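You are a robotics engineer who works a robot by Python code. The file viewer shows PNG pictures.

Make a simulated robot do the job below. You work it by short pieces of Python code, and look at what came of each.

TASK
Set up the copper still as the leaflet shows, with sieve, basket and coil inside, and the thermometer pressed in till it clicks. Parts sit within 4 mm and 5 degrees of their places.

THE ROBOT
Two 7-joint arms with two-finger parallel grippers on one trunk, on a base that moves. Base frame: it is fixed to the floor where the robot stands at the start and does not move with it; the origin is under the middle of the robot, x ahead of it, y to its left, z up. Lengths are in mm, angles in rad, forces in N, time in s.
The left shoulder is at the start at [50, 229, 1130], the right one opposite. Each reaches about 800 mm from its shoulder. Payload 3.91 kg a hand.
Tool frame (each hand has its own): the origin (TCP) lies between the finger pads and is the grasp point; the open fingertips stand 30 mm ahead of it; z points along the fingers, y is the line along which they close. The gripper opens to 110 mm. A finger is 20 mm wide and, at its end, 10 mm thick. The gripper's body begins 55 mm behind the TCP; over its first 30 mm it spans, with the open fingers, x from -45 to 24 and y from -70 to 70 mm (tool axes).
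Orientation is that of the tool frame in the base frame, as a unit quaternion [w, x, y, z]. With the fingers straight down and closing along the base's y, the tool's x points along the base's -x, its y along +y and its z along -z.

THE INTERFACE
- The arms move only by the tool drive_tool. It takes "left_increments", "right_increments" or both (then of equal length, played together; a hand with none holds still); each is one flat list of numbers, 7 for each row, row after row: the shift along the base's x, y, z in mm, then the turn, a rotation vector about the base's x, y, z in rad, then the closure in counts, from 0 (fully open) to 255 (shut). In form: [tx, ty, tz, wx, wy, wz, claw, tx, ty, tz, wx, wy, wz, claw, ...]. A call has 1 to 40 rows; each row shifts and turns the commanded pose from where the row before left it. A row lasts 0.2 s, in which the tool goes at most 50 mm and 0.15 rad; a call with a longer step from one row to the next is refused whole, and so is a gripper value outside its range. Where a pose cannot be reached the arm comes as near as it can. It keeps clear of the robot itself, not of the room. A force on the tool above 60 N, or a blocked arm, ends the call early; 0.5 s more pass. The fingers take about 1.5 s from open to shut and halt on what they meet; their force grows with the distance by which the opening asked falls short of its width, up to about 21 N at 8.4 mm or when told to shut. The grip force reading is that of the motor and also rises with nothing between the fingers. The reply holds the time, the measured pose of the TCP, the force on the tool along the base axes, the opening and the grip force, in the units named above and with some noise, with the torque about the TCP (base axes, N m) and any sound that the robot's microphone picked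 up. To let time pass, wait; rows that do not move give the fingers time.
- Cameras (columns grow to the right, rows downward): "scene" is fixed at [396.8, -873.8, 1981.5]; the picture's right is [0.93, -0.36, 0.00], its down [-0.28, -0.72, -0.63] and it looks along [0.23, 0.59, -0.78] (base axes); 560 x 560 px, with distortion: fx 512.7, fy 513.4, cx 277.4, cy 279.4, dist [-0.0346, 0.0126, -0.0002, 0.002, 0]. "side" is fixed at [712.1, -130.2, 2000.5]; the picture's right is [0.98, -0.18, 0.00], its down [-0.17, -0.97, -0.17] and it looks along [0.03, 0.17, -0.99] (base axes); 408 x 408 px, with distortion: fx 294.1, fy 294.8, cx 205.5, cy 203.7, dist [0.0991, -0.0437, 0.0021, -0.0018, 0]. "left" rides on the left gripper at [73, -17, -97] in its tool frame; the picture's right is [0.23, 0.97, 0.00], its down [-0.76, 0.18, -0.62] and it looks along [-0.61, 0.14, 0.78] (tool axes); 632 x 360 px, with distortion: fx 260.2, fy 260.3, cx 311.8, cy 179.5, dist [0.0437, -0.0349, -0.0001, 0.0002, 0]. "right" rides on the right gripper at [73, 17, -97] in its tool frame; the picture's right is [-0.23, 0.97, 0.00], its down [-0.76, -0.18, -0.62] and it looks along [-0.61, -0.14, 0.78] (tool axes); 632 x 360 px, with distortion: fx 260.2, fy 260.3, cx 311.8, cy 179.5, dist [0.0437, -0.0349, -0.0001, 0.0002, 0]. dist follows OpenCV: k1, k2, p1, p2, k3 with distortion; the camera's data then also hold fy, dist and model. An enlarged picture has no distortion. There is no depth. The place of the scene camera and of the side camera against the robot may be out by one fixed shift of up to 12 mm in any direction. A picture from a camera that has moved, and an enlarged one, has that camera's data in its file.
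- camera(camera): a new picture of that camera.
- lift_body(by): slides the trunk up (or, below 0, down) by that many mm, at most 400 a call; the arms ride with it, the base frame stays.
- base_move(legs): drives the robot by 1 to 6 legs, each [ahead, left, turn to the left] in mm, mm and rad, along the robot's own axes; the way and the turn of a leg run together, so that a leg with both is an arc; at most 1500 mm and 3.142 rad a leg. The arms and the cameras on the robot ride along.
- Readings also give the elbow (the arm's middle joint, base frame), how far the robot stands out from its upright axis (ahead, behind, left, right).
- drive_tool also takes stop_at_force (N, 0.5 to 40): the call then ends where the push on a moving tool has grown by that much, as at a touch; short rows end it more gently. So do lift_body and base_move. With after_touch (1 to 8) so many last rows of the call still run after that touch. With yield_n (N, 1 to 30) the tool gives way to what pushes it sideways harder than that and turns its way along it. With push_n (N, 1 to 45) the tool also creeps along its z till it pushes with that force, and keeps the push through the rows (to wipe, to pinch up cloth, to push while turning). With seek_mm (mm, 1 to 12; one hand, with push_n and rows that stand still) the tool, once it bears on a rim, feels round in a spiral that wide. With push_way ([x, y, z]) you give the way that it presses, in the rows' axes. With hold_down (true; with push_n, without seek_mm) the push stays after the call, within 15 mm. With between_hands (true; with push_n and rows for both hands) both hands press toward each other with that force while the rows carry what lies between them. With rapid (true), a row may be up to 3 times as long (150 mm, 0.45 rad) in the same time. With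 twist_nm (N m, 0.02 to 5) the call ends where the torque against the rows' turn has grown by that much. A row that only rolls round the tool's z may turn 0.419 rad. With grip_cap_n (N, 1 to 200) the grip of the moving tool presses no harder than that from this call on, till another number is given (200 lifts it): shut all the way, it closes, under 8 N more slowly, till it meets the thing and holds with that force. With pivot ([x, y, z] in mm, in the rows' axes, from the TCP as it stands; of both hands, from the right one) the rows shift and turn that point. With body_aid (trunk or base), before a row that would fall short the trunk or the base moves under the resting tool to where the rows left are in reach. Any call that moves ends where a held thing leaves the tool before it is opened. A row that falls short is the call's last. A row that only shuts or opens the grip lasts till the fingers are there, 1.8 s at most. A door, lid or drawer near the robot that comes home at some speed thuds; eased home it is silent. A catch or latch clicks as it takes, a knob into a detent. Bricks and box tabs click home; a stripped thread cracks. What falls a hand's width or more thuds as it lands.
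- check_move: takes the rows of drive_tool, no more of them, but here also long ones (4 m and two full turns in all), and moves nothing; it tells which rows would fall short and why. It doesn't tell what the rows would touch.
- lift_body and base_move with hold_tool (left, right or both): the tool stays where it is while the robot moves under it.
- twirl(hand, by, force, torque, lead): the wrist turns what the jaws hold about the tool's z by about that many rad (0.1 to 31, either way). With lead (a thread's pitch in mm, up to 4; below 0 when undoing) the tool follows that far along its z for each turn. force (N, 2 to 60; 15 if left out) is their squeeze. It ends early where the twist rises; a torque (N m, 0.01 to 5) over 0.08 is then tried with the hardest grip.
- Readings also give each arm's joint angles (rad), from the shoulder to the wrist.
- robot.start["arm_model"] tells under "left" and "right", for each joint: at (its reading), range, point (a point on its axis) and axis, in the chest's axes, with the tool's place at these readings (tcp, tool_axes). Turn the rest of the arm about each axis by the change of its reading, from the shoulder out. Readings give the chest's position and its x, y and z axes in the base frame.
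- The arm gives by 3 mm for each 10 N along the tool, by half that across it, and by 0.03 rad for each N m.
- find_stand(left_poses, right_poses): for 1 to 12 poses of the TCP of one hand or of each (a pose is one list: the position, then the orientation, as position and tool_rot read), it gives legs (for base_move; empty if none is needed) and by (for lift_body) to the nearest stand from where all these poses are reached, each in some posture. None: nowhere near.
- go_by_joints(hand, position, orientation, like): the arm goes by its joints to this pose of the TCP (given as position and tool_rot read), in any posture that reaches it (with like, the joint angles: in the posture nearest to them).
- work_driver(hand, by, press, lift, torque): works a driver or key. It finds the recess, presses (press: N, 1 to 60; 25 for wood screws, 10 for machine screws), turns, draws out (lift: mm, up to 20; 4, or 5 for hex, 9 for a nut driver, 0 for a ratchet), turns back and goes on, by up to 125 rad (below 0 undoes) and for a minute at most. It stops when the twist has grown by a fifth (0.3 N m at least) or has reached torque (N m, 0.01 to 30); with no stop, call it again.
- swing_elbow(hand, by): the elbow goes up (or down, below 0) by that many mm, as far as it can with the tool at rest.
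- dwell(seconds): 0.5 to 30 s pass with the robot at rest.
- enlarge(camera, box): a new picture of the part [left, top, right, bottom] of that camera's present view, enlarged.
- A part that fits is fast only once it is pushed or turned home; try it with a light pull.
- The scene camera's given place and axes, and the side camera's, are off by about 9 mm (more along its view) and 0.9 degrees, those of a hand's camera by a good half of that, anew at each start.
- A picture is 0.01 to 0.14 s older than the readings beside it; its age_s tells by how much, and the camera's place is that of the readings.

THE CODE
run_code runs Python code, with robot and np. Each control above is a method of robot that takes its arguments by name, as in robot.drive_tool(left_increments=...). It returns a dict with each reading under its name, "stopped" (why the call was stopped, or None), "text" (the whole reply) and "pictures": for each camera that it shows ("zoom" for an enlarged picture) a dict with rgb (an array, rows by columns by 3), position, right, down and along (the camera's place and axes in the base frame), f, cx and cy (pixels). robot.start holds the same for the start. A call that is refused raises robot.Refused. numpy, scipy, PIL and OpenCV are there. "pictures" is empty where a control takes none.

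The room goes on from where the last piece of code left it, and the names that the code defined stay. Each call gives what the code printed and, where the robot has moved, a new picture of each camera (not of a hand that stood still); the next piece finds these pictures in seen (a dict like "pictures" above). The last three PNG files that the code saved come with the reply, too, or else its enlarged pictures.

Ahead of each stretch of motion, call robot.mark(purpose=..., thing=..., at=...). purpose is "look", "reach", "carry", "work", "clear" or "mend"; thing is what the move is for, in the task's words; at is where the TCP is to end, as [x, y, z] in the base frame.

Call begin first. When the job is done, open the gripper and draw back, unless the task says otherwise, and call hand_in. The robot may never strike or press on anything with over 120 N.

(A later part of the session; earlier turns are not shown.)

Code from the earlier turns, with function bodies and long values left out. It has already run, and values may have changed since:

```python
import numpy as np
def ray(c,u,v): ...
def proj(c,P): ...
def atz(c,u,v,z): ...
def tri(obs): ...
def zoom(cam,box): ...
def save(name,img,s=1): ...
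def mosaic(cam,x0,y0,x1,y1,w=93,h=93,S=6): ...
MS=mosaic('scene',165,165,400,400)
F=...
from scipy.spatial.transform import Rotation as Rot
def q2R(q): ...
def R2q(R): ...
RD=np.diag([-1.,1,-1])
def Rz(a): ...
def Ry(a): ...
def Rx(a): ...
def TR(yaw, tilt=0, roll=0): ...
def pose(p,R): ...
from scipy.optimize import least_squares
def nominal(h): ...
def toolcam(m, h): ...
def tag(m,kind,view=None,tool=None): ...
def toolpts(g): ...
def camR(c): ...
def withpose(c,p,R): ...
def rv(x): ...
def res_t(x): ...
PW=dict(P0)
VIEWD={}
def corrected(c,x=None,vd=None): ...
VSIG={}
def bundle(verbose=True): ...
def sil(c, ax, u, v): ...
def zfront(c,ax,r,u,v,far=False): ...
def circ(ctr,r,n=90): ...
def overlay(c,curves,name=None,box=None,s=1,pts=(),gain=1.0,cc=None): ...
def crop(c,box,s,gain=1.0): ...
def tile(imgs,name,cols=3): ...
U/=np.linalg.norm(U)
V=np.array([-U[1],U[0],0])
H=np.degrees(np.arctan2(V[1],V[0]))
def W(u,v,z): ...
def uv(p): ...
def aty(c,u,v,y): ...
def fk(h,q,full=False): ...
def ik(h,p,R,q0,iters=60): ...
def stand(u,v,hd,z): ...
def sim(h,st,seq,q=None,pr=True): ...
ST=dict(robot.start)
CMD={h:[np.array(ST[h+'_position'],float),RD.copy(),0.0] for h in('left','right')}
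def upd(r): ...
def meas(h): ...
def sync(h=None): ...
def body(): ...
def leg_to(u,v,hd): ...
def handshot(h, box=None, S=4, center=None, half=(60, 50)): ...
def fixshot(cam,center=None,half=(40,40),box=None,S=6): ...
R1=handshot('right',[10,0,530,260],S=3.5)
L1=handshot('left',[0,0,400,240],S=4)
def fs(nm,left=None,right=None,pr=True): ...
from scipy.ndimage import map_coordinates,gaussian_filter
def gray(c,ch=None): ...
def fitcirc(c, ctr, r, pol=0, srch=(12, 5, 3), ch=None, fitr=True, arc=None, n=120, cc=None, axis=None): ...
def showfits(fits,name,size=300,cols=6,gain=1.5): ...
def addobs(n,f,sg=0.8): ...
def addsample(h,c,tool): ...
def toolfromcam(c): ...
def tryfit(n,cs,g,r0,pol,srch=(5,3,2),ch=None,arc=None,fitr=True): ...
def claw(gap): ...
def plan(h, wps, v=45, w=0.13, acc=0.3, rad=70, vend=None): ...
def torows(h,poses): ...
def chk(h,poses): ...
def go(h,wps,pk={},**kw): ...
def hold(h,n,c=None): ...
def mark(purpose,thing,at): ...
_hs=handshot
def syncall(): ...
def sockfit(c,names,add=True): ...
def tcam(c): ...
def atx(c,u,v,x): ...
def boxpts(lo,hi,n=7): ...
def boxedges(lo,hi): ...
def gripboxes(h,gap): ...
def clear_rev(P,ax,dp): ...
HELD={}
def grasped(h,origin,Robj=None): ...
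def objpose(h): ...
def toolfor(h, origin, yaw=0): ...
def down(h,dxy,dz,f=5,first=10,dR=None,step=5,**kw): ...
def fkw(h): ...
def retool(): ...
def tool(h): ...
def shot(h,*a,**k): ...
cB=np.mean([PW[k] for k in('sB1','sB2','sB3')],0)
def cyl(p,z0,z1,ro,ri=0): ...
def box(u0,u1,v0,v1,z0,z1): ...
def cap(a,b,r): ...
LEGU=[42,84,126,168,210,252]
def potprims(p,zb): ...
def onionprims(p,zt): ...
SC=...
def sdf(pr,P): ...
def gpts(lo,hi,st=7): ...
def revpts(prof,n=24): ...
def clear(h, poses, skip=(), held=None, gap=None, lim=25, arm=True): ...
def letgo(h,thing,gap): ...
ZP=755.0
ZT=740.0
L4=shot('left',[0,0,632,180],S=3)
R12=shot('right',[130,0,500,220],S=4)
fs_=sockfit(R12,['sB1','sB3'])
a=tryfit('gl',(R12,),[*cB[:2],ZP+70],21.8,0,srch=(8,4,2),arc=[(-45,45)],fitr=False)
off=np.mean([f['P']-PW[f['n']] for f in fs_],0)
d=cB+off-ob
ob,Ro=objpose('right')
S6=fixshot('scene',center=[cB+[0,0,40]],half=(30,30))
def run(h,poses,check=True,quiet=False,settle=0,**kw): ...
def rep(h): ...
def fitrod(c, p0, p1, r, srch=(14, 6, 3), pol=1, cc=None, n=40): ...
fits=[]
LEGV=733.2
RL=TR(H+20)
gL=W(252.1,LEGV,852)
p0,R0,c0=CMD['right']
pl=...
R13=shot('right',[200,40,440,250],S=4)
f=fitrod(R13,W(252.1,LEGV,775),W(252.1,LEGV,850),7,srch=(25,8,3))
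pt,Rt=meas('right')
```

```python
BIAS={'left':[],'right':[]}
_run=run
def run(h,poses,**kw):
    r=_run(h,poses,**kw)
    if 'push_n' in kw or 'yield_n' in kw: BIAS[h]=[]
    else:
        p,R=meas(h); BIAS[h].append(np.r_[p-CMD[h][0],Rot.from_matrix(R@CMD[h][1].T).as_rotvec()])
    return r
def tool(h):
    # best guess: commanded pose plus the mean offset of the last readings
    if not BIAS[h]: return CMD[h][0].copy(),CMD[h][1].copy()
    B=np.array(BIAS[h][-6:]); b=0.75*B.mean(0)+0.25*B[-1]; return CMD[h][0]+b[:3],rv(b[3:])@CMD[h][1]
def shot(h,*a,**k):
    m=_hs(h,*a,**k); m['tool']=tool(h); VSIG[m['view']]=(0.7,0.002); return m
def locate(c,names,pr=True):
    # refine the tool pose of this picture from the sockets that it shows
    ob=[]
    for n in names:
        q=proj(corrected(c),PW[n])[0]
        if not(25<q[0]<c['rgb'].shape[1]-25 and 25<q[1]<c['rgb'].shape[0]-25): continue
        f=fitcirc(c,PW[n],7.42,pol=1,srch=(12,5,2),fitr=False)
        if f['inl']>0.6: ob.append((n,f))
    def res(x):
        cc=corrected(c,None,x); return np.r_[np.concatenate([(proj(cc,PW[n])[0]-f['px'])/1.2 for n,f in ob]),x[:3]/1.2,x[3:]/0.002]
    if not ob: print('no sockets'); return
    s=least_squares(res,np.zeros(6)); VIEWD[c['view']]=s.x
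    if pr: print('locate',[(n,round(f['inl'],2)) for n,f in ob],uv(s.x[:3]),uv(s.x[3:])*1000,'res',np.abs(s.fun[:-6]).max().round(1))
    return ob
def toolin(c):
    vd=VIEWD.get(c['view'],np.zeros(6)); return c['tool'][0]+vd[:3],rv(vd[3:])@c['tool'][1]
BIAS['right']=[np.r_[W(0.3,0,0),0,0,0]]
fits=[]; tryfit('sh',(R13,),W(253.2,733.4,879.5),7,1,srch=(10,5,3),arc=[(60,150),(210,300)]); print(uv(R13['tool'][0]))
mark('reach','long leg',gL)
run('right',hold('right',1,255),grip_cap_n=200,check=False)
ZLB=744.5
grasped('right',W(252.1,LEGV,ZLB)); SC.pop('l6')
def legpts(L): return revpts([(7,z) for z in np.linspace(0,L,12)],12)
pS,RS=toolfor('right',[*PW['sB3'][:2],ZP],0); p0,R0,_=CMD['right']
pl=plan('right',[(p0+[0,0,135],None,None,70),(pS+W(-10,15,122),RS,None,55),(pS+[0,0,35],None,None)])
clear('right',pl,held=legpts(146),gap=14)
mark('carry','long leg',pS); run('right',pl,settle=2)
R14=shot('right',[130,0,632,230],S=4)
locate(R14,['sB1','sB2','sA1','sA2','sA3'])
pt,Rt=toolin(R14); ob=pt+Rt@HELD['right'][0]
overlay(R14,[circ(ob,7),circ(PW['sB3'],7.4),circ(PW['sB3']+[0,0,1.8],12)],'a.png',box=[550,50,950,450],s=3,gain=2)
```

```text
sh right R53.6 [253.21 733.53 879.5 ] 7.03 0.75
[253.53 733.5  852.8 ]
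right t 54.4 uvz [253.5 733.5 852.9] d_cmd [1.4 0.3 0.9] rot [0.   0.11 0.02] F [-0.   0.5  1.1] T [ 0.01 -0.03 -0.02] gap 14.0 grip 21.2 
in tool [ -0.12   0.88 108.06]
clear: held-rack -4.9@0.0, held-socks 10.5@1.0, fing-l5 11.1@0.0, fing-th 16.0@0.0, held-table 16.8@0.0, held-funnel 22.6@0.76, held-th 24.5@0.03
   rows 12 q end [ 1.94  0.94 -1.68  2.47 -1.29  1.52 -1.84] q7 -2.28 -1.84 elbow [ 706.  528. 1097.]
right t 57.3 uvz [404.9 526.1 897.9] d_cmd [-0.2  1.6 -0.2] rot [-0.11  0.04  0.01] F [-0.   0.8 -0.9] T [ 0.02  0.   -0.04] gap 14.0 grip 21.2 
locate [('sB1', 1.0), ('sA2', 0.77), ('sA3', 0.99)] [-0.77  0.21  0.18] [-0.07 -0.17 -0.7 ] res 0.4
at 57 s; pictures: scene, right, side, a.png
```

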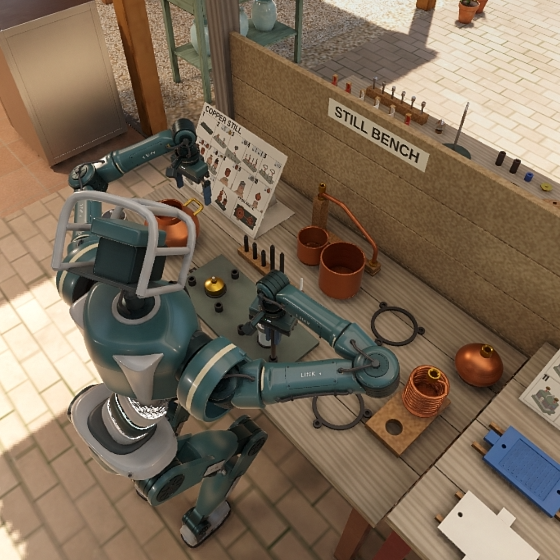

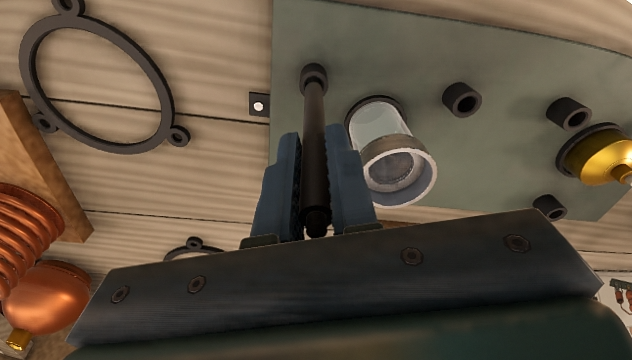

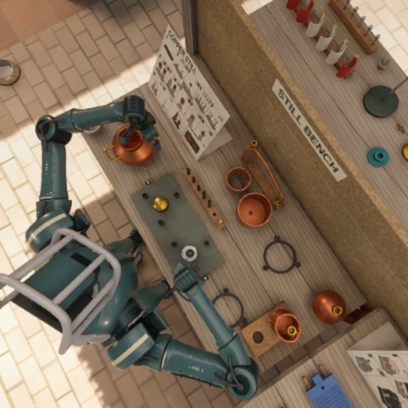

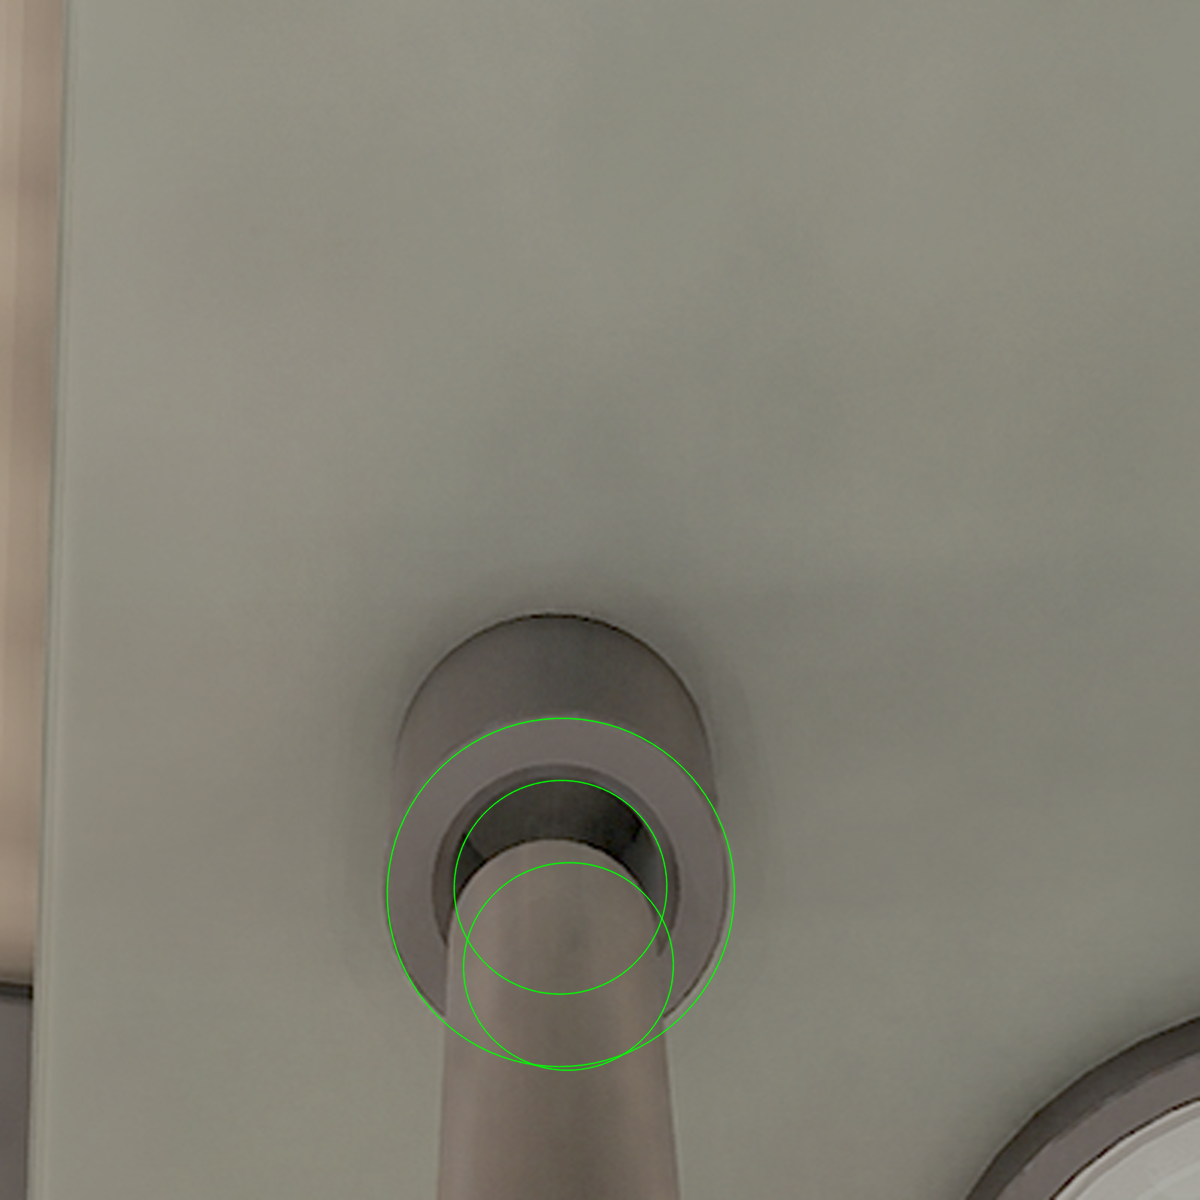

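```python
HELD['right'][0][:]=[-0.1,0.0,112.6]; ZLB=740.
pt,Rt=toolin(R14); ob=pt+Rt@HELD['right'][0]; d=PW['sB3']+W(0.35,-0.15,0)-ob; print(uv(ob),uv(d))
r=down('right',d,36,f=6,first=4,step=4.5)
print('foot',uv(tool('right')[0]+tool('right')[1]@HELD['right'][0]), meas('right')[0][2]-112.6)
```

```text
[404.45 525.6  785.78] [ 0.03 -1.39 -7.83]
right t 59.5 uvz [405.1 523.4 869.2] d_cmd [-0.1  0.2  7.1] rot [0.   0.04 0.01] F [-0.1  0.4 -0.1] T [ 0.04 -0.01 -0.01] gap 14.0 grip 21.4 STOP
    stopped in row 8 (right hand): the force on the tool changed by as much as was asked
foot [405.15 523.67 756.74] 756.6
at 60 s; pictures: scene, right, side
```

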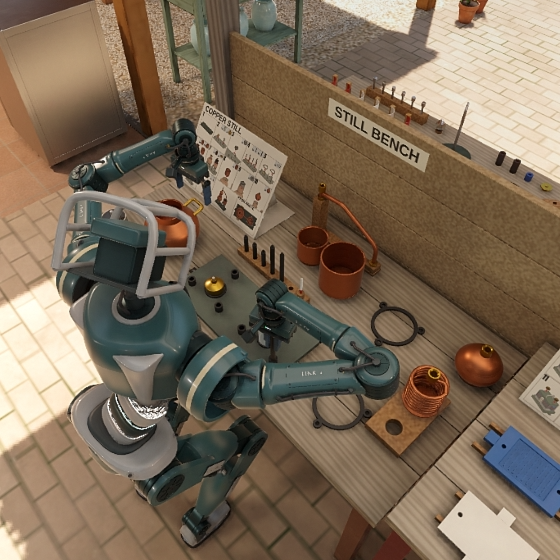

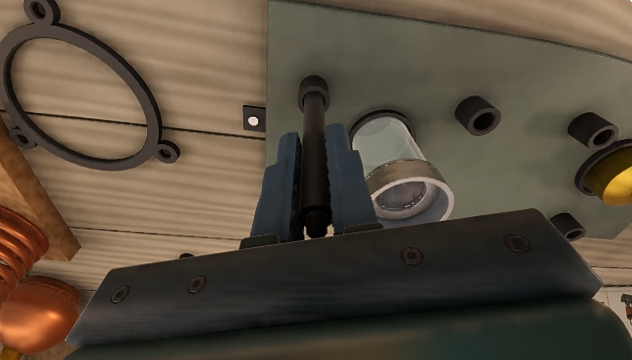

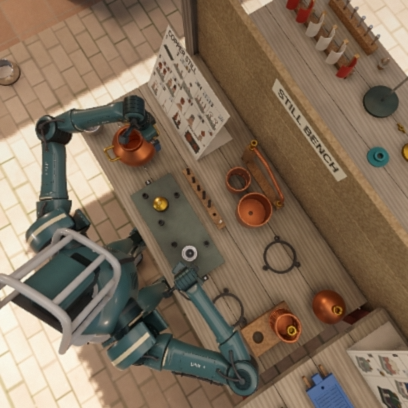

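```python
def legreach(h,k,R,gz,prev,rise=85,gap=26,via=None):
    u=LEGU[k-1]; g=W(u+0.1,LEGV,gz); p0,R0,c0=CMD[h]; top=(891 if k>3 else 836)+32
    if prev: CMD[h][2]=claw(gap)
    dirn=(p0-g)*[1,1,0]; dirn/=np.linalg.norm(dirn)
    wps=([(p0+[0,0,rise],R0,None,35)] if prev else [])+(via or [])+[(np.r_[g[:2],top+32]+dirn*15,R,claw(gap),35),(np.r_[g[:2],top-8],None,None,10),(g,None,None)]
    pl=plan(h,wps,v=42); clear(h,pl); CMD[h][2]=c0
    if prev: letgo(h,prev,gap)
    mark('reach','long leg' if k>3 else 'short leg',g); run(h,pl,settle=2)
    c=shot(h,[200,40,440,250],S=4); zs=879.5 if k>3 else 824.5
    f=fitrod(c,W(u,LEGV,770),W(u,LEGV,zs-25),7,srch=(25,8,3)); pt,Rt=c['tool']
    q=fitcirc(c,np.r_[f['p1'][:2],zs],7,pol=1,srch=(10,5,3),arc=[(60,150),(210,300)],fitr=False)
    print('leg in tool',Rt.T@(f['p0']-pt),Rt.T@(f['p1']-pt),round(f['r'],2),f['inl'],'shoulder',Rt.T@(q['P']-pt),round(q['inl'],2))
    return c,f,q
def leggrip(h,k,c,f,q):
    pt,Rt=c['tool']; y=(Rt.T@(f['p1']-pt))[1]; x=(Rt.T@(f['p1']-pt))[0]
    assert f['inl']>0.6 and abs(y)<3.5,(y,f['inl'])
    p,R,cl=CMD[h]; rows=[(p+R[:,1]*y,R,cl)] if abs(y)>0.6 else []
    p1=rows[0][0] if rows else p
    run(h,rows+[(p1,R,255)],grip_cap_n=200,check=False)
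    assert 12.5<ST[h+'_finger_gap']<15.5
    pt,Rt=tool(h); HELD[h]=(np.array([x,0,pt[2]-740.]),RD.T@Rz(-np.arctan2(-Rt[1,0],-Rt[0,0]))); SC.pop('l%d'%k); print('held',HELD[h][0])
def legcarry(h,k,sock,lift,yaw=0,via=None):
    pS,RS=toolfor(h,[*PW[sock][:2],ZP],yaw); p0,R0,_=CMD[h]; dirn=(p0-pS)*[1,1,0]; dirn/=np.linalg.norm(dirn)
    pl=plan(h,[(p0+[0,0,lift],R0,None,max(10,lift-42))]+(via or [])+[(pS+dirn*8+[0,0,lift-12],RS,None,max(10,lift-55)),(pS+[0,0,32],None,None)])
    clear(h,pl,held=legpts(151 if k>3 else 96),gap=14)
    mark('carry','long leg' if k>3 else 'short leg',pS); run(h,pl,settle=2)
    return legmeasure(h,sock)
def legmeasure(h,sock):
    c=shot(h,[0,0,632,200],S=4)
    locate(c,[s for s in('sB1','sB2','sB3','sA1','sA2','sA3') if s!=sock and s not in FILLED])
    pt,Rt=toolin(c); ob=pt+Rt@HELD[h][0]
    fs=fitcirc(c,PW[sock]-[0,0,PW[sock][2]-ZP],12,pol=1,srch=(10,5,2),arc=[(-75,75)],fitr=False)
    fl=fitcirc(c,ob,6.9,pol=0,srch=(7,4,2),arc=[(-65,65)],fitr=False)
    print('socket foot',uv(fs['P']-PW[sock])[:2],round(fs['inl'],2),'leg foot',uv(fl['P']-ob)[:2],round(fl['inl'],2),'foot z',round(ob[2],1))
    m=proj(corrected(c),PW[sock])[0]
    overlay(c,[circ(fl['P'],6.9),circ(PW[sock],7.4),circ(fs['P'],12)],'a.png',box=[m[0]-130,m[1]-130,m[0]+130,m[1]+130],s=3,gain=2)
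    d=(PW[sock]+fs['P'])/2-(ob+fl['P'])/2; print('shift',uv(d)[:2]); return d,ob
def legin(h,k,sock,d,ob):
    r=down(h,d,ob[2]-ZP+5,f=6,first=4,step=4.5); z=meas(h)[0][2]-HELD[h][0][2]; print('foot z',round(z,1))
    SC['l%d'%k]=[cyl(PW[sock],ZP,ZP+(151 if k>3 else 96),7)]; FILLED.add(sock); return z
FILLED={'sB3'}; SC['l6']=[cyl(PW['sB3'],ZP,ZP+151,7)]
c,f,q=legreach('right',5,TR(H+25),852,'long leg')
leggrip('right',5,c,f,q)
d,ob=legcarry('right',5,'sB2',70)
```

```text
clear: fing-l4 5.2@1.0, fing-l6 5.8@0.12, fing-l5 6.0@0.84, body-l4 18.0@1.0, body-l5 18.0@1.0
   rows 13 q end [ 1.73  0.17 -1.76  1.31 -1.38  1.46 -2.33] q7 -2.35 -1.83 elbow [ 486.  619. 1073.]
right t 60.1 uvz [405.2 523.5 869.1] d_cmd [ 0.   0.3 -0.1] rot [-0.11  0.16  0.01] F [0.4 0.8 0.1] T [ 0.01 -0.    0.01] gap 25.6 grip 0.0 
right t 63.2 uvz [207.5 732.6 850.3] d_cmd [-2.6 -0.6 -1.7] rot [-0.13  0.45 -0.04] F [-0.1  0.  -0.9] T [ 0.01 -0.03 -0.02] gap 25.6 grip 0.0 
leg in tool [ 0.75 -2.75 81.43] [ 0.68 -2.22 -3.07] 7.08 1.0 shoulder [  0.48  -2.13 -28.07] 0.6
right t 64.1 uvz [210.5 733.7 851.7] d_cmd [-1.6 -0.4 -0.3] rot [-0.13  0.45 -0.04] F [-0.4  0.1  1.5] T [-0.04  0.04 -0.01] gap 13.7 grip 21.5 
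held [  0.68   0.   111.75]
clear: held-rack -9.4@0.0, held-socks 7.5@1.0, held-table 12.3@0.0, fing-l4 13.0@0.13
   rows 8 q end [ 1.86  0.65 -1.7   1.98 -1.35  1.52 -2.14] q7 -2.34 -2.14 elbow [ 632.  581. 1098.]
right t 66.2 uvz [338.3 640.6 898.1] d_cmd [ 1.   0.3 -0.7] rot [-0.23 -0.12 -0.18] F [ 0.8  0.2 -1.7] T [0.01 0.03 0.03] gap 13.7 grip 20.5 
locate [('sA2', 0.97)] [ 0.3   0.13 -0.32] [ 0.04 -0.31 -0.08] res 0.1
socket foot [-0.1   0.08] 1.0 leg foot [ 0.57 -0.84] 1.0 foot z 786.2
shift [-0.3   0.39]
at 66 s; pictures: scene, right, side, a.png
```

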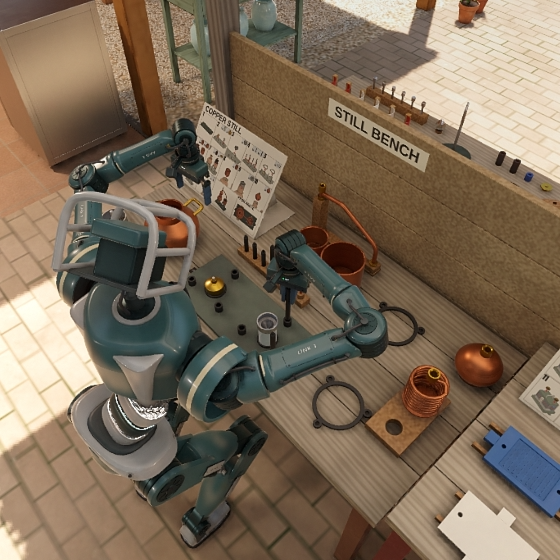

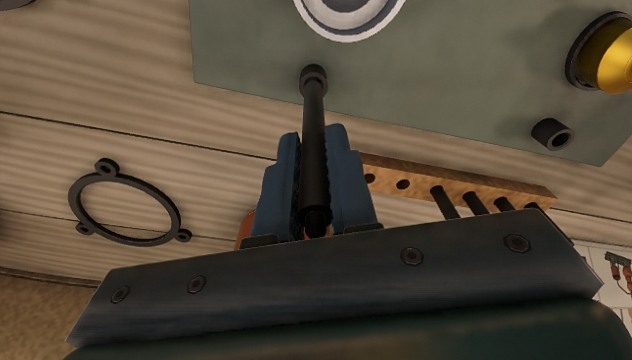

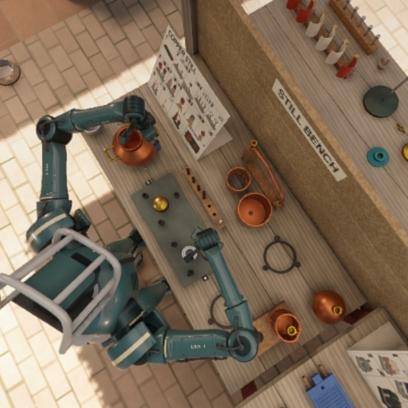

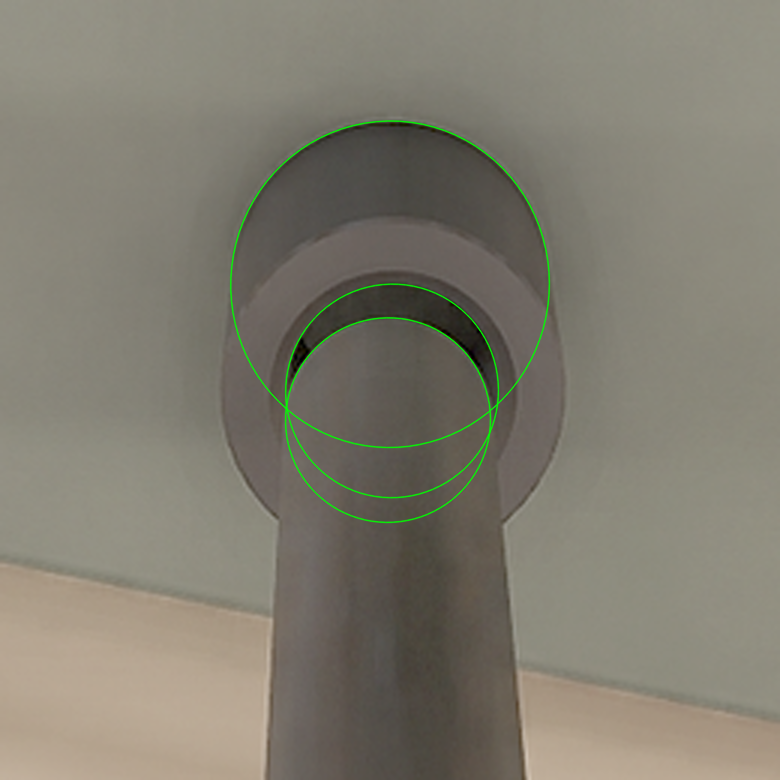

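```python
def tool(h):
    if not BIAS[h]: return CMD[h][0].copy(),CMD[h][1].copy()
    B=np.array(BIAS[h][-6:]); b=0.3*B.mean(0)+0.7*B[-1]; return CMD[h][0]+b[:3],rv(b[3:])@CMD[h][1]
z=legin('right',5,'sB2',d,ob); assert z<759
c,f,q=legreach('right',4,TR(H+30),852,'long leg')
leggrip('right',4,c,f,q)
d,ob=legcarry('right',4,'sB1',75)
```

```text
right t 68.7 uvz [338.2 641.7 867.9] d_cmd [1.2 1.  5.3] rot [-0.11 -0.   -0.18] F [0.6 0.4 1.1] T [ 0.05 -0.02  0.  ] gap 13.7 grip 21.3 STOP
    stopped in row 9 (right hand): the force on the tool changed by as much as was asked
foot z 756.1
clear: fing-l5 4.6@0.15, fing-l4 5.6@0.81, fing-l3 9.8@1.0, body-l4 18.0@1.0
   rows 11 q end [ 1.72  0.03 -1.75  1.16 -1.37  1.47 -2.43] q7 -2.45 -2.13 elbow [ 444.  616. 1067.]
right t 69.3 uvz [338.1 641.6 867.8] d_cmd [ 1.2  0.9 -0.1] rot [-0.11 -0.   -0.18] F [ 0.4 -0.1 -0.1] T [-0.02  0.02  0.02] gap 25.5 grip 0.0 
right t 72.0 uvz [169.9 732.3 851.4] d_cmd [ 1.8 -0.9 -0.6] rot [-0.14  0.33 -0.06] F [ 0.2 -0.9 -0.3] T [-0.   -0.01  0.01] gap 25.5 grip 0.0 
leg in tool [-1.2   0.48 81.42] [-1.25  1.07 -3.08] 7.03 1.0 shoulder [ -0.82   1.31 -28.08] 0.73
right t 72.7 uvz [169.2 732.2 851. ] d_cmd [ 2.  -0.5 -1. ] rot [-0.14  0.33 -0.06] F [ 1.2 -0.   0.8] T [0.01 0.01 0.01] gap 13.8 grip 21.1 
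held [ -1.25   0.   111.17]
clear: held-rack -8.7@0.0, held-socks 7.5@1.0, held-table 13.0@0.0, fing-l3 14.5@0.0
   rows 10 q end [ 1.92  0.4  -1.65  2.2  -1.28  1.44 -1.77] q7 -2.44 -1.77 elbow [ 560.  600. 1123.]
right t 75.3 uvz [271.8 522.9 898.6] d_cmd [ 0.4 -0.1  0.4] rot [-0.35  0.09  0.02] F [-0.5 -0.5 -1.5] T [ 0.    0.01 -0.02] gap 13.7 grip 21.4 
locate [('sA1', 1.0), ('sA3', 1.0)] [-0.44  0.02 -0.32] [ 0.   -0.3  -0.26] res 0.3
socket foot [ 0.26 -0.09] 1.0 leg foot [ 0.71 -1.07] 1.0 foot z 786.9
shift [-0.33  1.12]
at 75 s; pictures: scene, right, side, a.png
```

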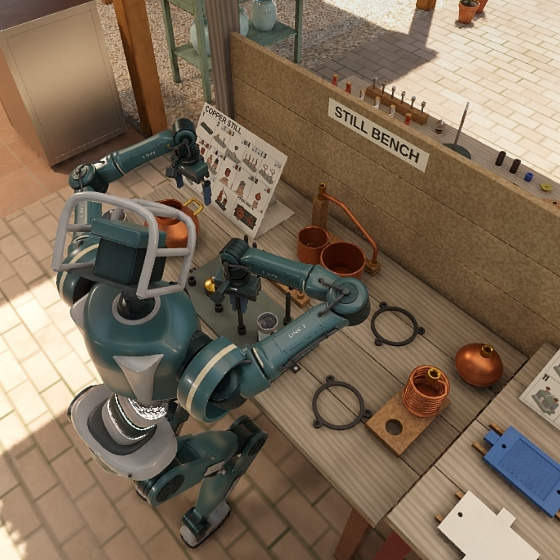

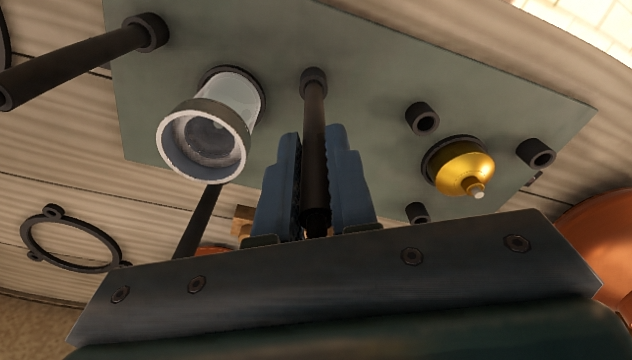

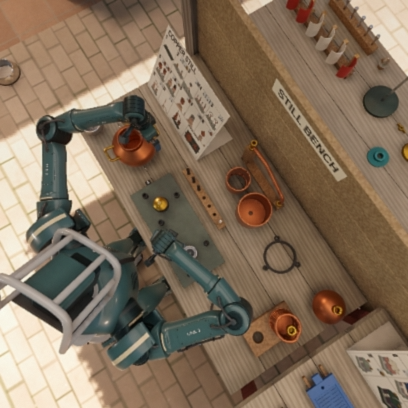

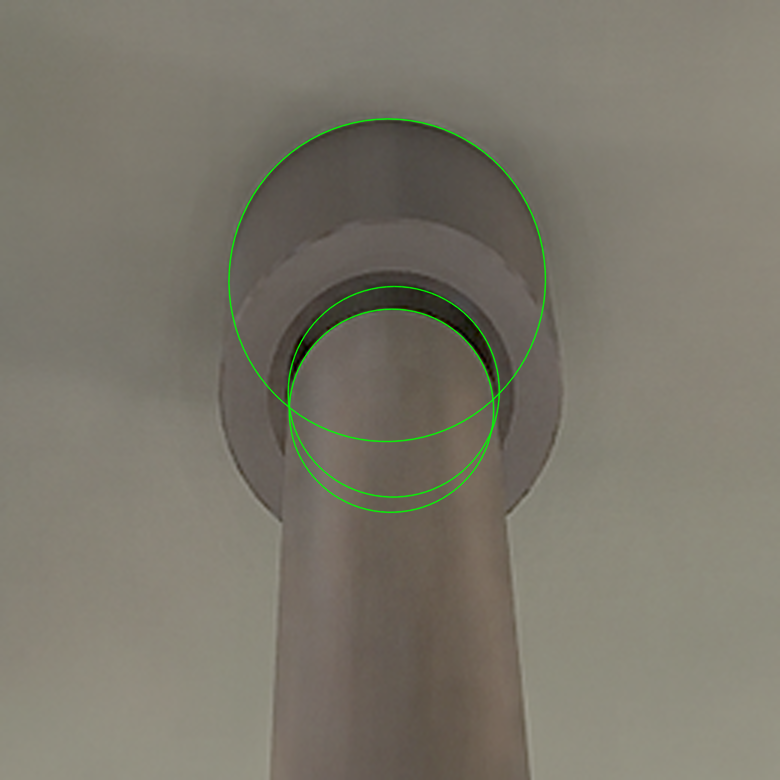

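```python
z=legin('right',4,'sB1',d,ob); assert z<759
c2=np.mean([PW[k] for k in('r2a','r2b','r2c')],0); c1=np.mean([PW[k] for k in('r1a','r1b','r1c')],0)
def dirv(a): return U*np.cos(np.radians(a))+V*np.sin(np.radians(a))
gR=c2+dirv(210)*61.3; gR[2]=770.8; RR=TR(H+30)
p0,R0,c0=CMD['right']; CMD['right'][2]=claw(28)
pl=plan('right',[(p0+[0,0,95],R0,claw(28),25),(np.r_[gR[:2],975]+W(-20,0,0),RR,claw(34),80),(gR+[0,0,75],None,None)])
clear('right',pl); CMD['right'][2]=c0
letgo('right','long leg',28); mark('reach','ring',gR); run('right',pl,settle=1)
RG=shot('right',[0,0,632,240],S=4)
BIAS['left']=[]
c,f,q=legreach('left',1,TR(H-20),802,None)
leggrip('left',1,c,f,q)
d,ob=legcarry('left',1,'sA1',62)
```

```text
right t 77.7 uvz [270.3 524.7 867.3] d_cmd [-0.7  0.5  6. ] rot [-0.24  0.1   0.02] F [ 0.1 -0.   0.8] T [ 0.05 -0.05  0.04] gap 13.7 grip 20.4 STOP
    stopped in row 9 (right hand): the force on the tool changed by as much as was asked
foot z 756.1
clear: fing-l4 7.2@0.12, fing-funnel 23.4@0.0
   rows 13 q end [ 1.76  1.58 -1.72  2.47 -1.54  1.6  -2.64] q7 -2.64 -1.76 elbow [ 800.  368. 1027.]
right t 78.3 uvz [270.4 524.6 867.2] d_cmd [-0.6  0.5 -0.1] rot [-0.24  0.1   0.02] F [-0.7  0.4  0.3] T [ 0.    0.   -0.01] gap 28.4 grip 0.1 
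right t 81.3 uvz [554.8 542.1 845.2] d_cmd [ 0.8  1.5 -0.6] rot [-0.47  0.19 -0.01] F [-0.   0.8  0.8] T [0.01 0.02 0.03] gap 34.4 grip 0.0 
clear: fing-l2 4.4@0.88, fing-l1 5.4@0.82, fing-rack 10.0@1.0, body-l1 23.0@1.0, body-l2 23.0@1.0, upper-pot 51.0@1.0
   rows 11 q end [ 1.46  0.57 -1.51  1.45 -1.67  1.56 -2.75] q7 -2.75 -2.49 elbow [-145.  498.  999.]
left t 84.0 uvz [ 41.1 734.3 801.5] d_cmd [-1.   1.1 -0.5] rot [ 0.03 -0.25  0.17] F [ 0.1 -0.6  1.1] T [0.   0.01 0.01] gap 25.2 grip 0.0 
leg in tool [ 0.61 -2.47 31.51] [ 0.55 -2.59  2.01] 6.97 1.0 shoulder [  0.14  -2.65 -22.99] 0.75
left t 84.7 uvz [ 43.5 734.  801.5] d_cmd [-1.   1.7 -0.5] rot [ 0.03 -0.25  0.17] F [-1.   0.4 -0.1] T [0.01 0.01 0.01] gap 13.8 grip 21.3 
held [ 0.55  0.   61.5 ]
clear: held-rack -9.1@0.0, held-socks 7.5@1.0, fing-l2 8.4@0.0, held-table 12.6@0.0, fing-rack 22.4@0.0, upper-pot 56.8@0.0
   rows 9 q end [ 1.52  1.04 -1.46  2.35 -1.55  1.64 -2.31] q7 -2.74 -2.31 elbow [-238.  391. 1018.]
left t 87.0 uvz [ 29.3 523.6 848.6] d_cmd [-1.4 -0.9  0.1] rot [ 0.13 -0.29 -0.  ] F [ 0.6  0.2 -0.5] T [ 0.01  0.03 -0.03] gap 13.7 grip 20.8 
locate [('sA3', 1.0)] [-0.42 -1.02 -0.85] [-0.2   0.4  -0.38] res 0.2
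socket foot [0.62 0.09] 1.0 leg foot [-0.1   0.02] 0.98 foot z 786.1
shift [1.82 1.39]
at 87 s; pictures: scene, right, left, side, a.png
```

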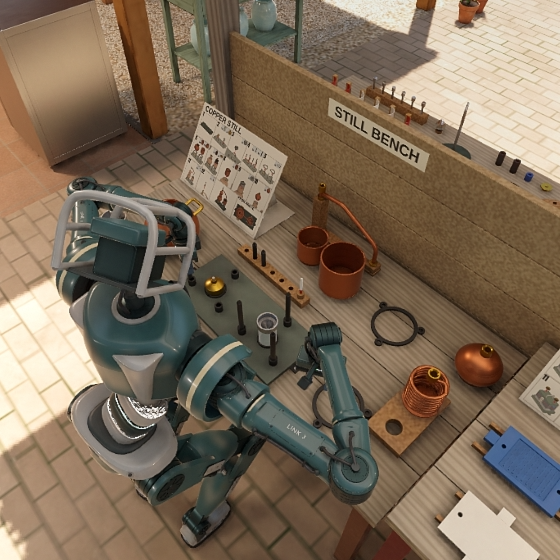

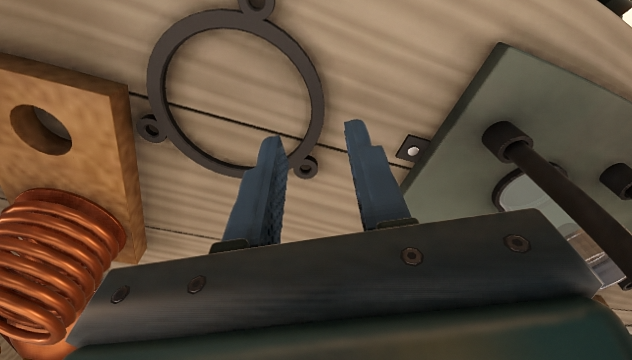

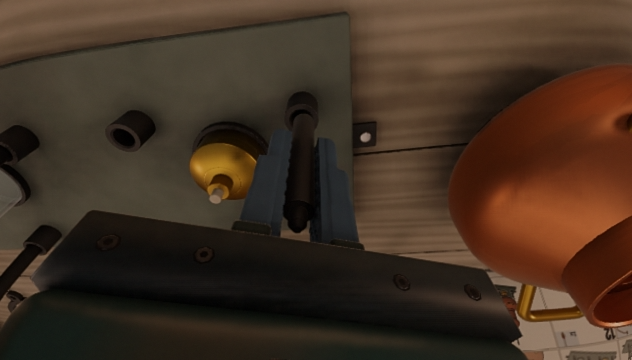

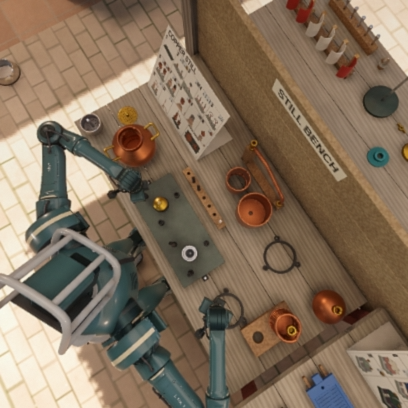

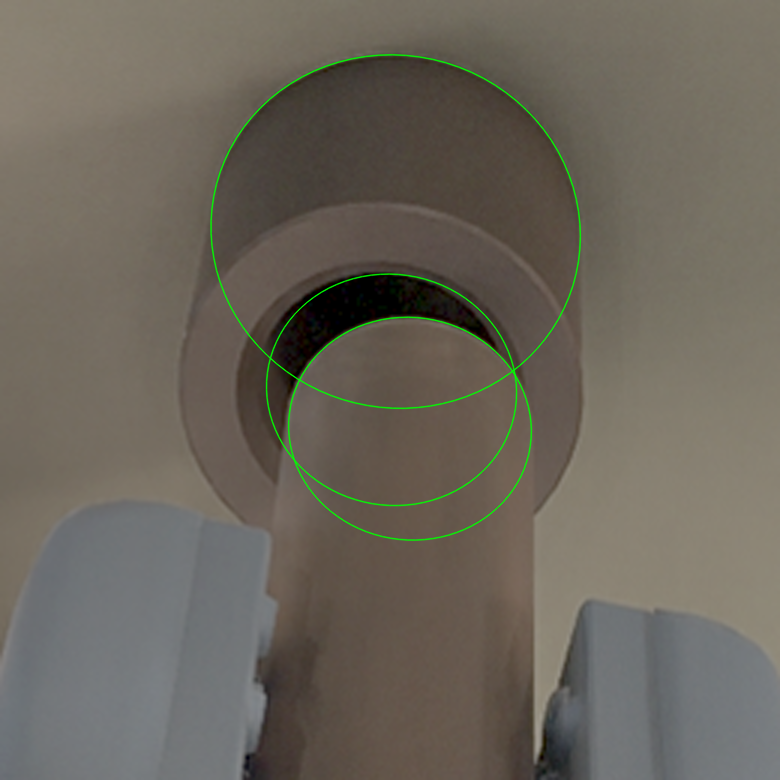

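```python
z=legin('left',1,'sA1',d+W(0.2,0,0),ob); assert z<759
c,f,q=legreach('left',3,TR(H-25),802,'short leg')
leggrip('left',3,c,f,q)
d,ob=legcarry('left',3,'sA3',62)
body()
```

```text
left t 89.5 uvz [ 30.8 524.5 817.7] d_cmd [-1.9 -1.4  5.3] rot [ 0.03 -0.25 -0.  ] F [-0.9  0.2  0.2] T [ 0.03 -0.    0.01] gap 13.7 grip 20.4 STOP
    stopped in row 9 (left hand): the force on the tool changed by as much as was asked
foot z 756.2
clear: fing-l1 5.2@0.08, fing-l2 5.2@1.0, fing-l3 6.7@0.92, fing-rack 10.0@1.0, fing-socks 20.1@0.0, body-l2 23.0@1.0, body-l3 23.0@1.0
   rows 12 q end [ 1.48  0.39 -1.55  1.41 -1.65  1.54 -2.68] q7 -2.68 -2.31 elbow [ -96.  530. 1002.]
left t 90.0 uvz [ 30.9 524.4 817.7] d_cmd [-1.8 -1.5  0. ] rot [ 0.03 -0.25 -0.  ] F [ 0.   0.1 -0.8] T [-0.02  0.02  0.01] gap 25.4 grip 0.1 
left t 92.9 uvz [127.3 732.9 799.2] d_cmd [ 1.2 -0.3 -2.8] rot [-0.11  0.04  0.13] F [ 0.2  0.  -0.3] T [ 0.03 -0.    0.  ] gap 25.4 grip 0.0 
leg in tool [-0.27 -0.93 29.86] [-0.24 -0.92  0.36] 7.09 1.0 shoulder [  0.91  -1.08 -24.64] 0.75
left t 93.8 uvz [127.5 734.1 800.5] d_cmd [ 0.6  1.3 -1.5] rot [-0.15 -0.06  0.13] F [-0.6 -1.   0.3] T [-0.02  0.01 -0.03] gap 13.5 grip 21.4 
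held [-0.24  0.   60.72]
clear: held-rack -8.2@0.0, held-socks 7.5@1.0, fing-l2 11.8@0.11, held-table 13.5@0.0, fing-rack 22.6@0.0
   rows 9 q end [ 1.53  0.53 -1.49  2.25 -1.56  1.64 -1.99] q7 -2.68 -1.99 elbow [-136.  508. 1018.]
left t 96.3 uvz [163.8 524.  848.1] d_cmd [-0.   0.2  0.4] rot [-0.26 -0.02  0.02] F [-0.4  0.6 -0.3] T [-0.01 -0.04 -0.01] gap 13.5 grip 20.5 
no sockets
socket foot [ 0.72 -0.46] 1.0 leg foot [-0.17 -0.01] 1.0 foot z 787.1
shift [0.6  0.01]
base uv [272.9 231.1] hd 7.6 chest z 1027.5 elbows [-134.  508. 1021.] [ 800.  368. 1027.] qL [1.534, 0.538, -1.497, 2.248, -1.56, 1.634, -1.998] qR [1.656, 1.583, -1.618, 2.47, -1.534, 1.597, -2.646]
at 96 s; pictures: scene, left, side, a.png
```

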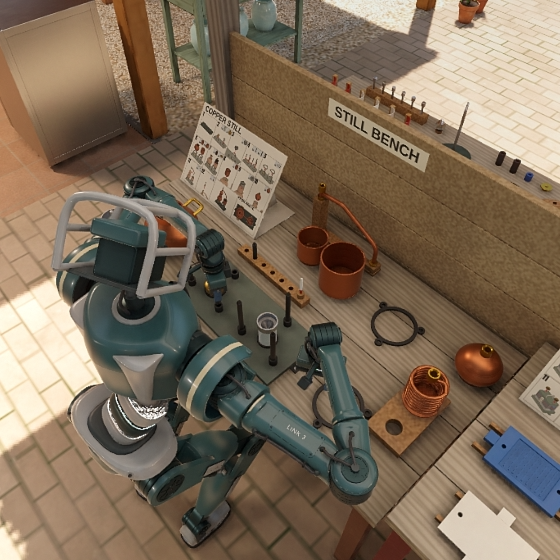

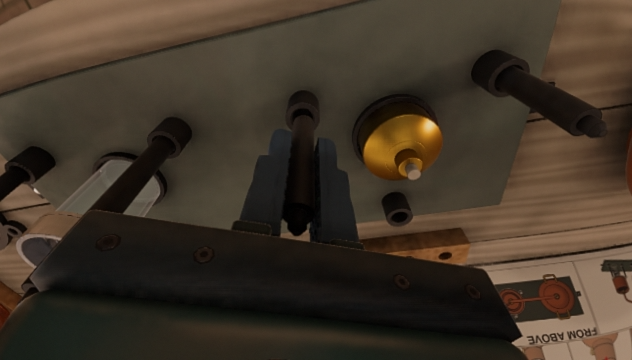

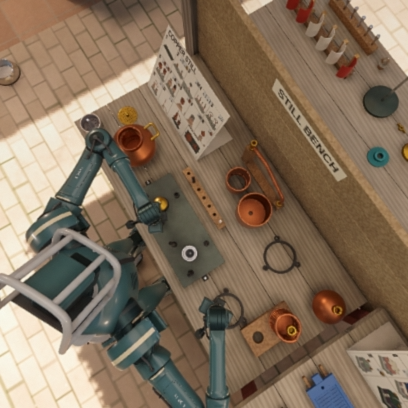

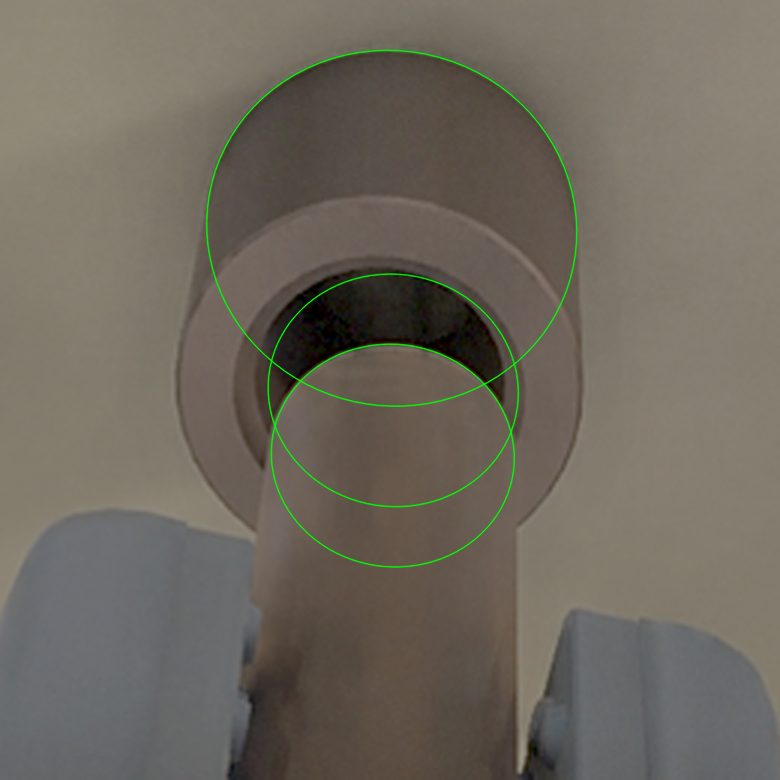

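```python
z=legin('left',3,'sA3',d+W(0.3,-0.2,0),ob); assert z<759
c,f,q=legreach('left',2,TR(H-22),802,'short leg',gap=28)
leggrip('left',2,c,f,q)
d,ob=legcarry('left',2,'sA2',60)
```

```text
left t 98.8 uvz [164.3 524.1 815.9] d_cmd [-0.5  0.5  5.3] rot [-0.11  0.04  0.02] F [0.  0.1 1.5] T [-0.03  0.06  0.01] gap 13.5 grip 21.4 STOP
    stopped in row 9 (left hand): the force on the tool changed by as much as was asked
foot z 755.2
clear: fing-l2 6.3@0.88, fing-l3 6.9@0.0, fing-rack 10.0@1.0, fing-socks 18.3@0.0, body-l2 23.0@1.0, upper-pot 56.4@1.0
   rows 12 q end [ 1.46  0.48 -1.52  1.44 -1.67  1.56 -2.7 ] q7 -2.7 -1.99 elbow [-123.  515.  998.]
left t 99.3 uvz [164.3 524.  815.9] d_cmd [-0.5  0.4  0. ] rot [-0.11  0.04  0.02] F [-0.4 -0.3 -0.1] T [-0.01  0.01  0.04] gap 27.3 grip 0.1 
left t 102.3 uvz [ 86.3 732.  802.1] d_cmd [ 2.2 -1.2  0.1] rot [ 0.11 -0.04 -0.01] F [0.4 0.6 0.6] T [0.02 0.02 0.  ] gap 27.3 grip 0.0 
leg in tool [-0.16  1.39 31.88] [-0.17  1.43  2.38] 6.93 1.0 shoulder [ -0.07   1.42 -22.62] 0.65
left t 103.0 uvz [ 83.1 732.7 802.3] d_cmd [ 0.3 -1.1  0.3] rot [ 0.11 -0.04 -0.01] F [ 0.5  0.5 -0.3] T [ 0.01 -0.01 -0.02] gap 13.6 grip 21.0 
held [-0.17  0.   62.17]
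clear: held-rack -9.1@0.0, held-socks 7.5@1.0, held-table 12.6@0.0, fing-rack 23.1@0.0, upper-pot 59.3@0.0
   rows 6 q end [ 1.51  0.64 -1.46  1.88 -1.6   1.66 -2.42] q7 -2.7 -2.42 elbow [-161.  488. 1013.]
left t 104.8 uvz [ 95.7 639.8 849.3] d_cmd [-1.5  0.3  0.1] rot [0.  0.  0.1] F [ 0.2 -0.2 -1.8] T [-0.02  0.01 -0.03] gap 13.5 grip 21.0 
no sockets
socket foot [0.34 0.55] 1.0 leg foot [0.22 0.82] 1.0 foot z 787.1
shift [ 1.13 -0.27]
at 105 s; pictures: scene, left, side, a.png
```

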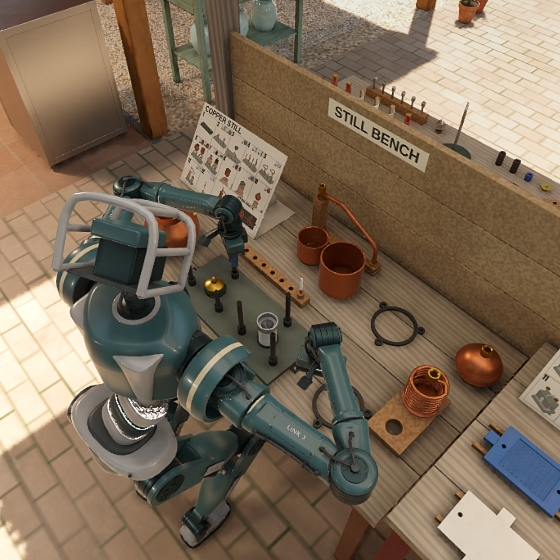

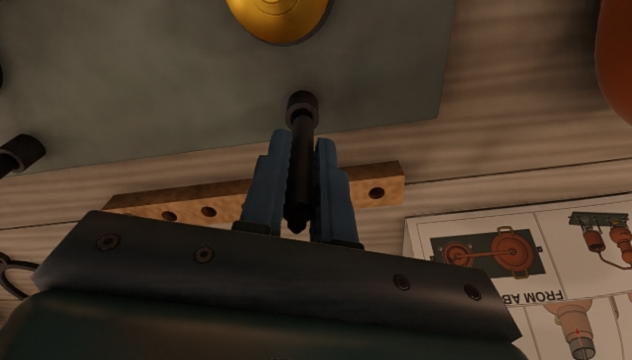

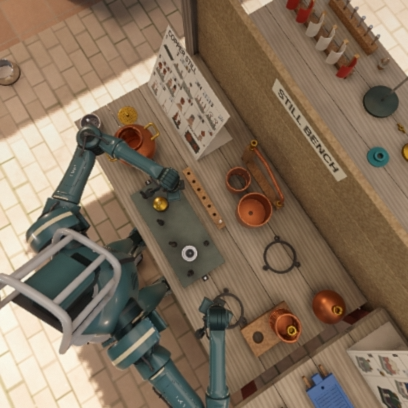

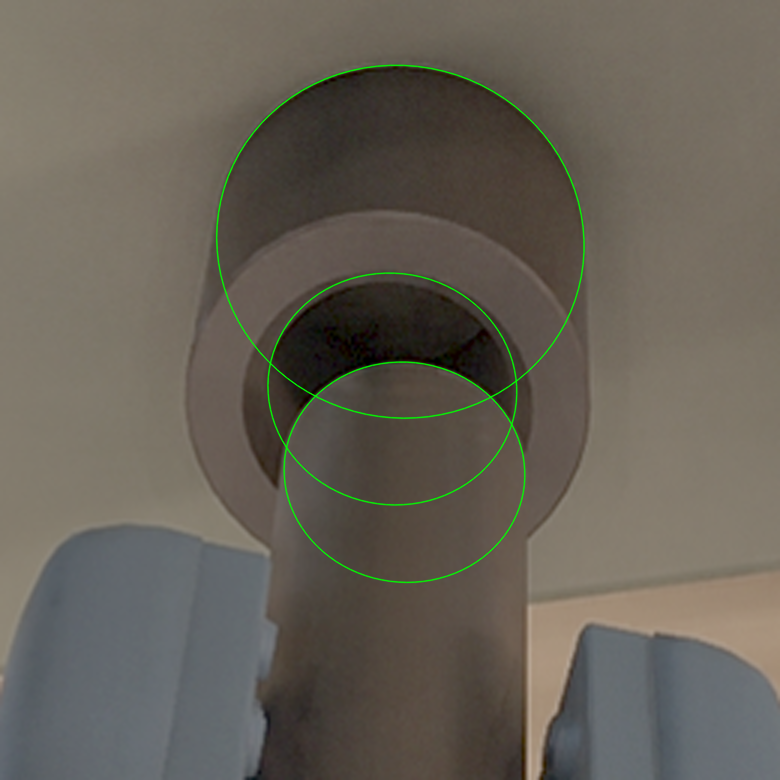

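```python
z=legin('left',2,'sA2',d,ob); assert z<759
RP=TR(H+8); gP=np.array([*PW['pot'][:2],892.])
p0,R0,c0=CMD['left']; CMD['left'][2]=claw(28)
pl=plan('left',[(p0+[0,0,100],R0,claw(30),40),(gP+W(70,10,110),None,None,60),(gP+[0,0,62],RP,0)])
clear('left',pl); CMD['left'][2]=c0
letgo('left','short leg',28); mark('reach','pot',gP); run('left',pl,settle=1); body()
S7=fixshot('scene',box=[180,235,310,375]); T7=fixshot('side',box=[140,180,220,285])
LEGTOP={s:np.r_[PW[s][:2],ZP+(96 if s[1]=='A' else 151)] for s in FILLED}
overlay(S7,[circ(p-[0,0,11.5],7) for p in LEGTOP.values()],'a.png',s=1.6,gain=1.5,pts=list(LEGTOP.values()))
overlay(T7,[circ(p-[0,0,11.5],7) for p in LEGTOP.values()],'b.png',s=2.2,gain=1.8)
overlay(RG,[circ(c2,56),circ(c2,66.5)]+[circ(PW[k],4.5) for k in('r2a','r2b','r2c')],'c.png',box=[400,0,1500,800],s=1.3,gain=1.5)
```

```text
left t 107.3 uvz [ 97.6 639.2 817.9] d_cmd [-0.9 -0.   5.9] rot [ 0.11 -0.04 -0.01] F [-0.6 -0.4  0.4] T [-0.    0.04  0.  ] gap 13.5 grip 21.0 STOP
    stopped in row 9 (left hand): the force on the tool changed by as much as was asked
foot z 755.7
clear: fing-l2 6.8@0.0, fing-socks 20.6@0.0, upper-pot 57.4@0.0
   rows 12 q end [ 1.69  1.26 -1.34  1.75 -1.47  1.9  -2.62] q7 -2.62 -2.42 elbow [-260.  326. 1045.]
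left t 107.8 uvz [ 97.6 639.1 817.8] d_cmd [-0.8 -0.2 -0.1] rot [ 0.11 -0.04 -0.01] F [-0.6  0.2  0.1] T [0.03 0.03 0.  ] gap 28.4 grip 0.1 
left t 110.7 uvz [-171.7  594.6  955.3] d_cmd [ 1.1 -1.2  1.3] rot [ 0.2  -0.25  0.09] F [ 0.9  0.5 -0.6] T [ 0.01  0.01 -0.01] gap 110.1 grip 0.1 
base uv [272.9 231.1] hd 7.6 chest z 1025.0 elbows [-260.  322. 1045.] [ 800.  369. 1023.] qL [1.74, 1.262, -1.391, 1.749, -1.452, 1.892, -2.62] qR [1.663, 1.583, -1.611, 2.47, -1.525, 1.606, -2.646]
at 111 s; pictures: scene, left, side, a.png, b.png, c.png
```

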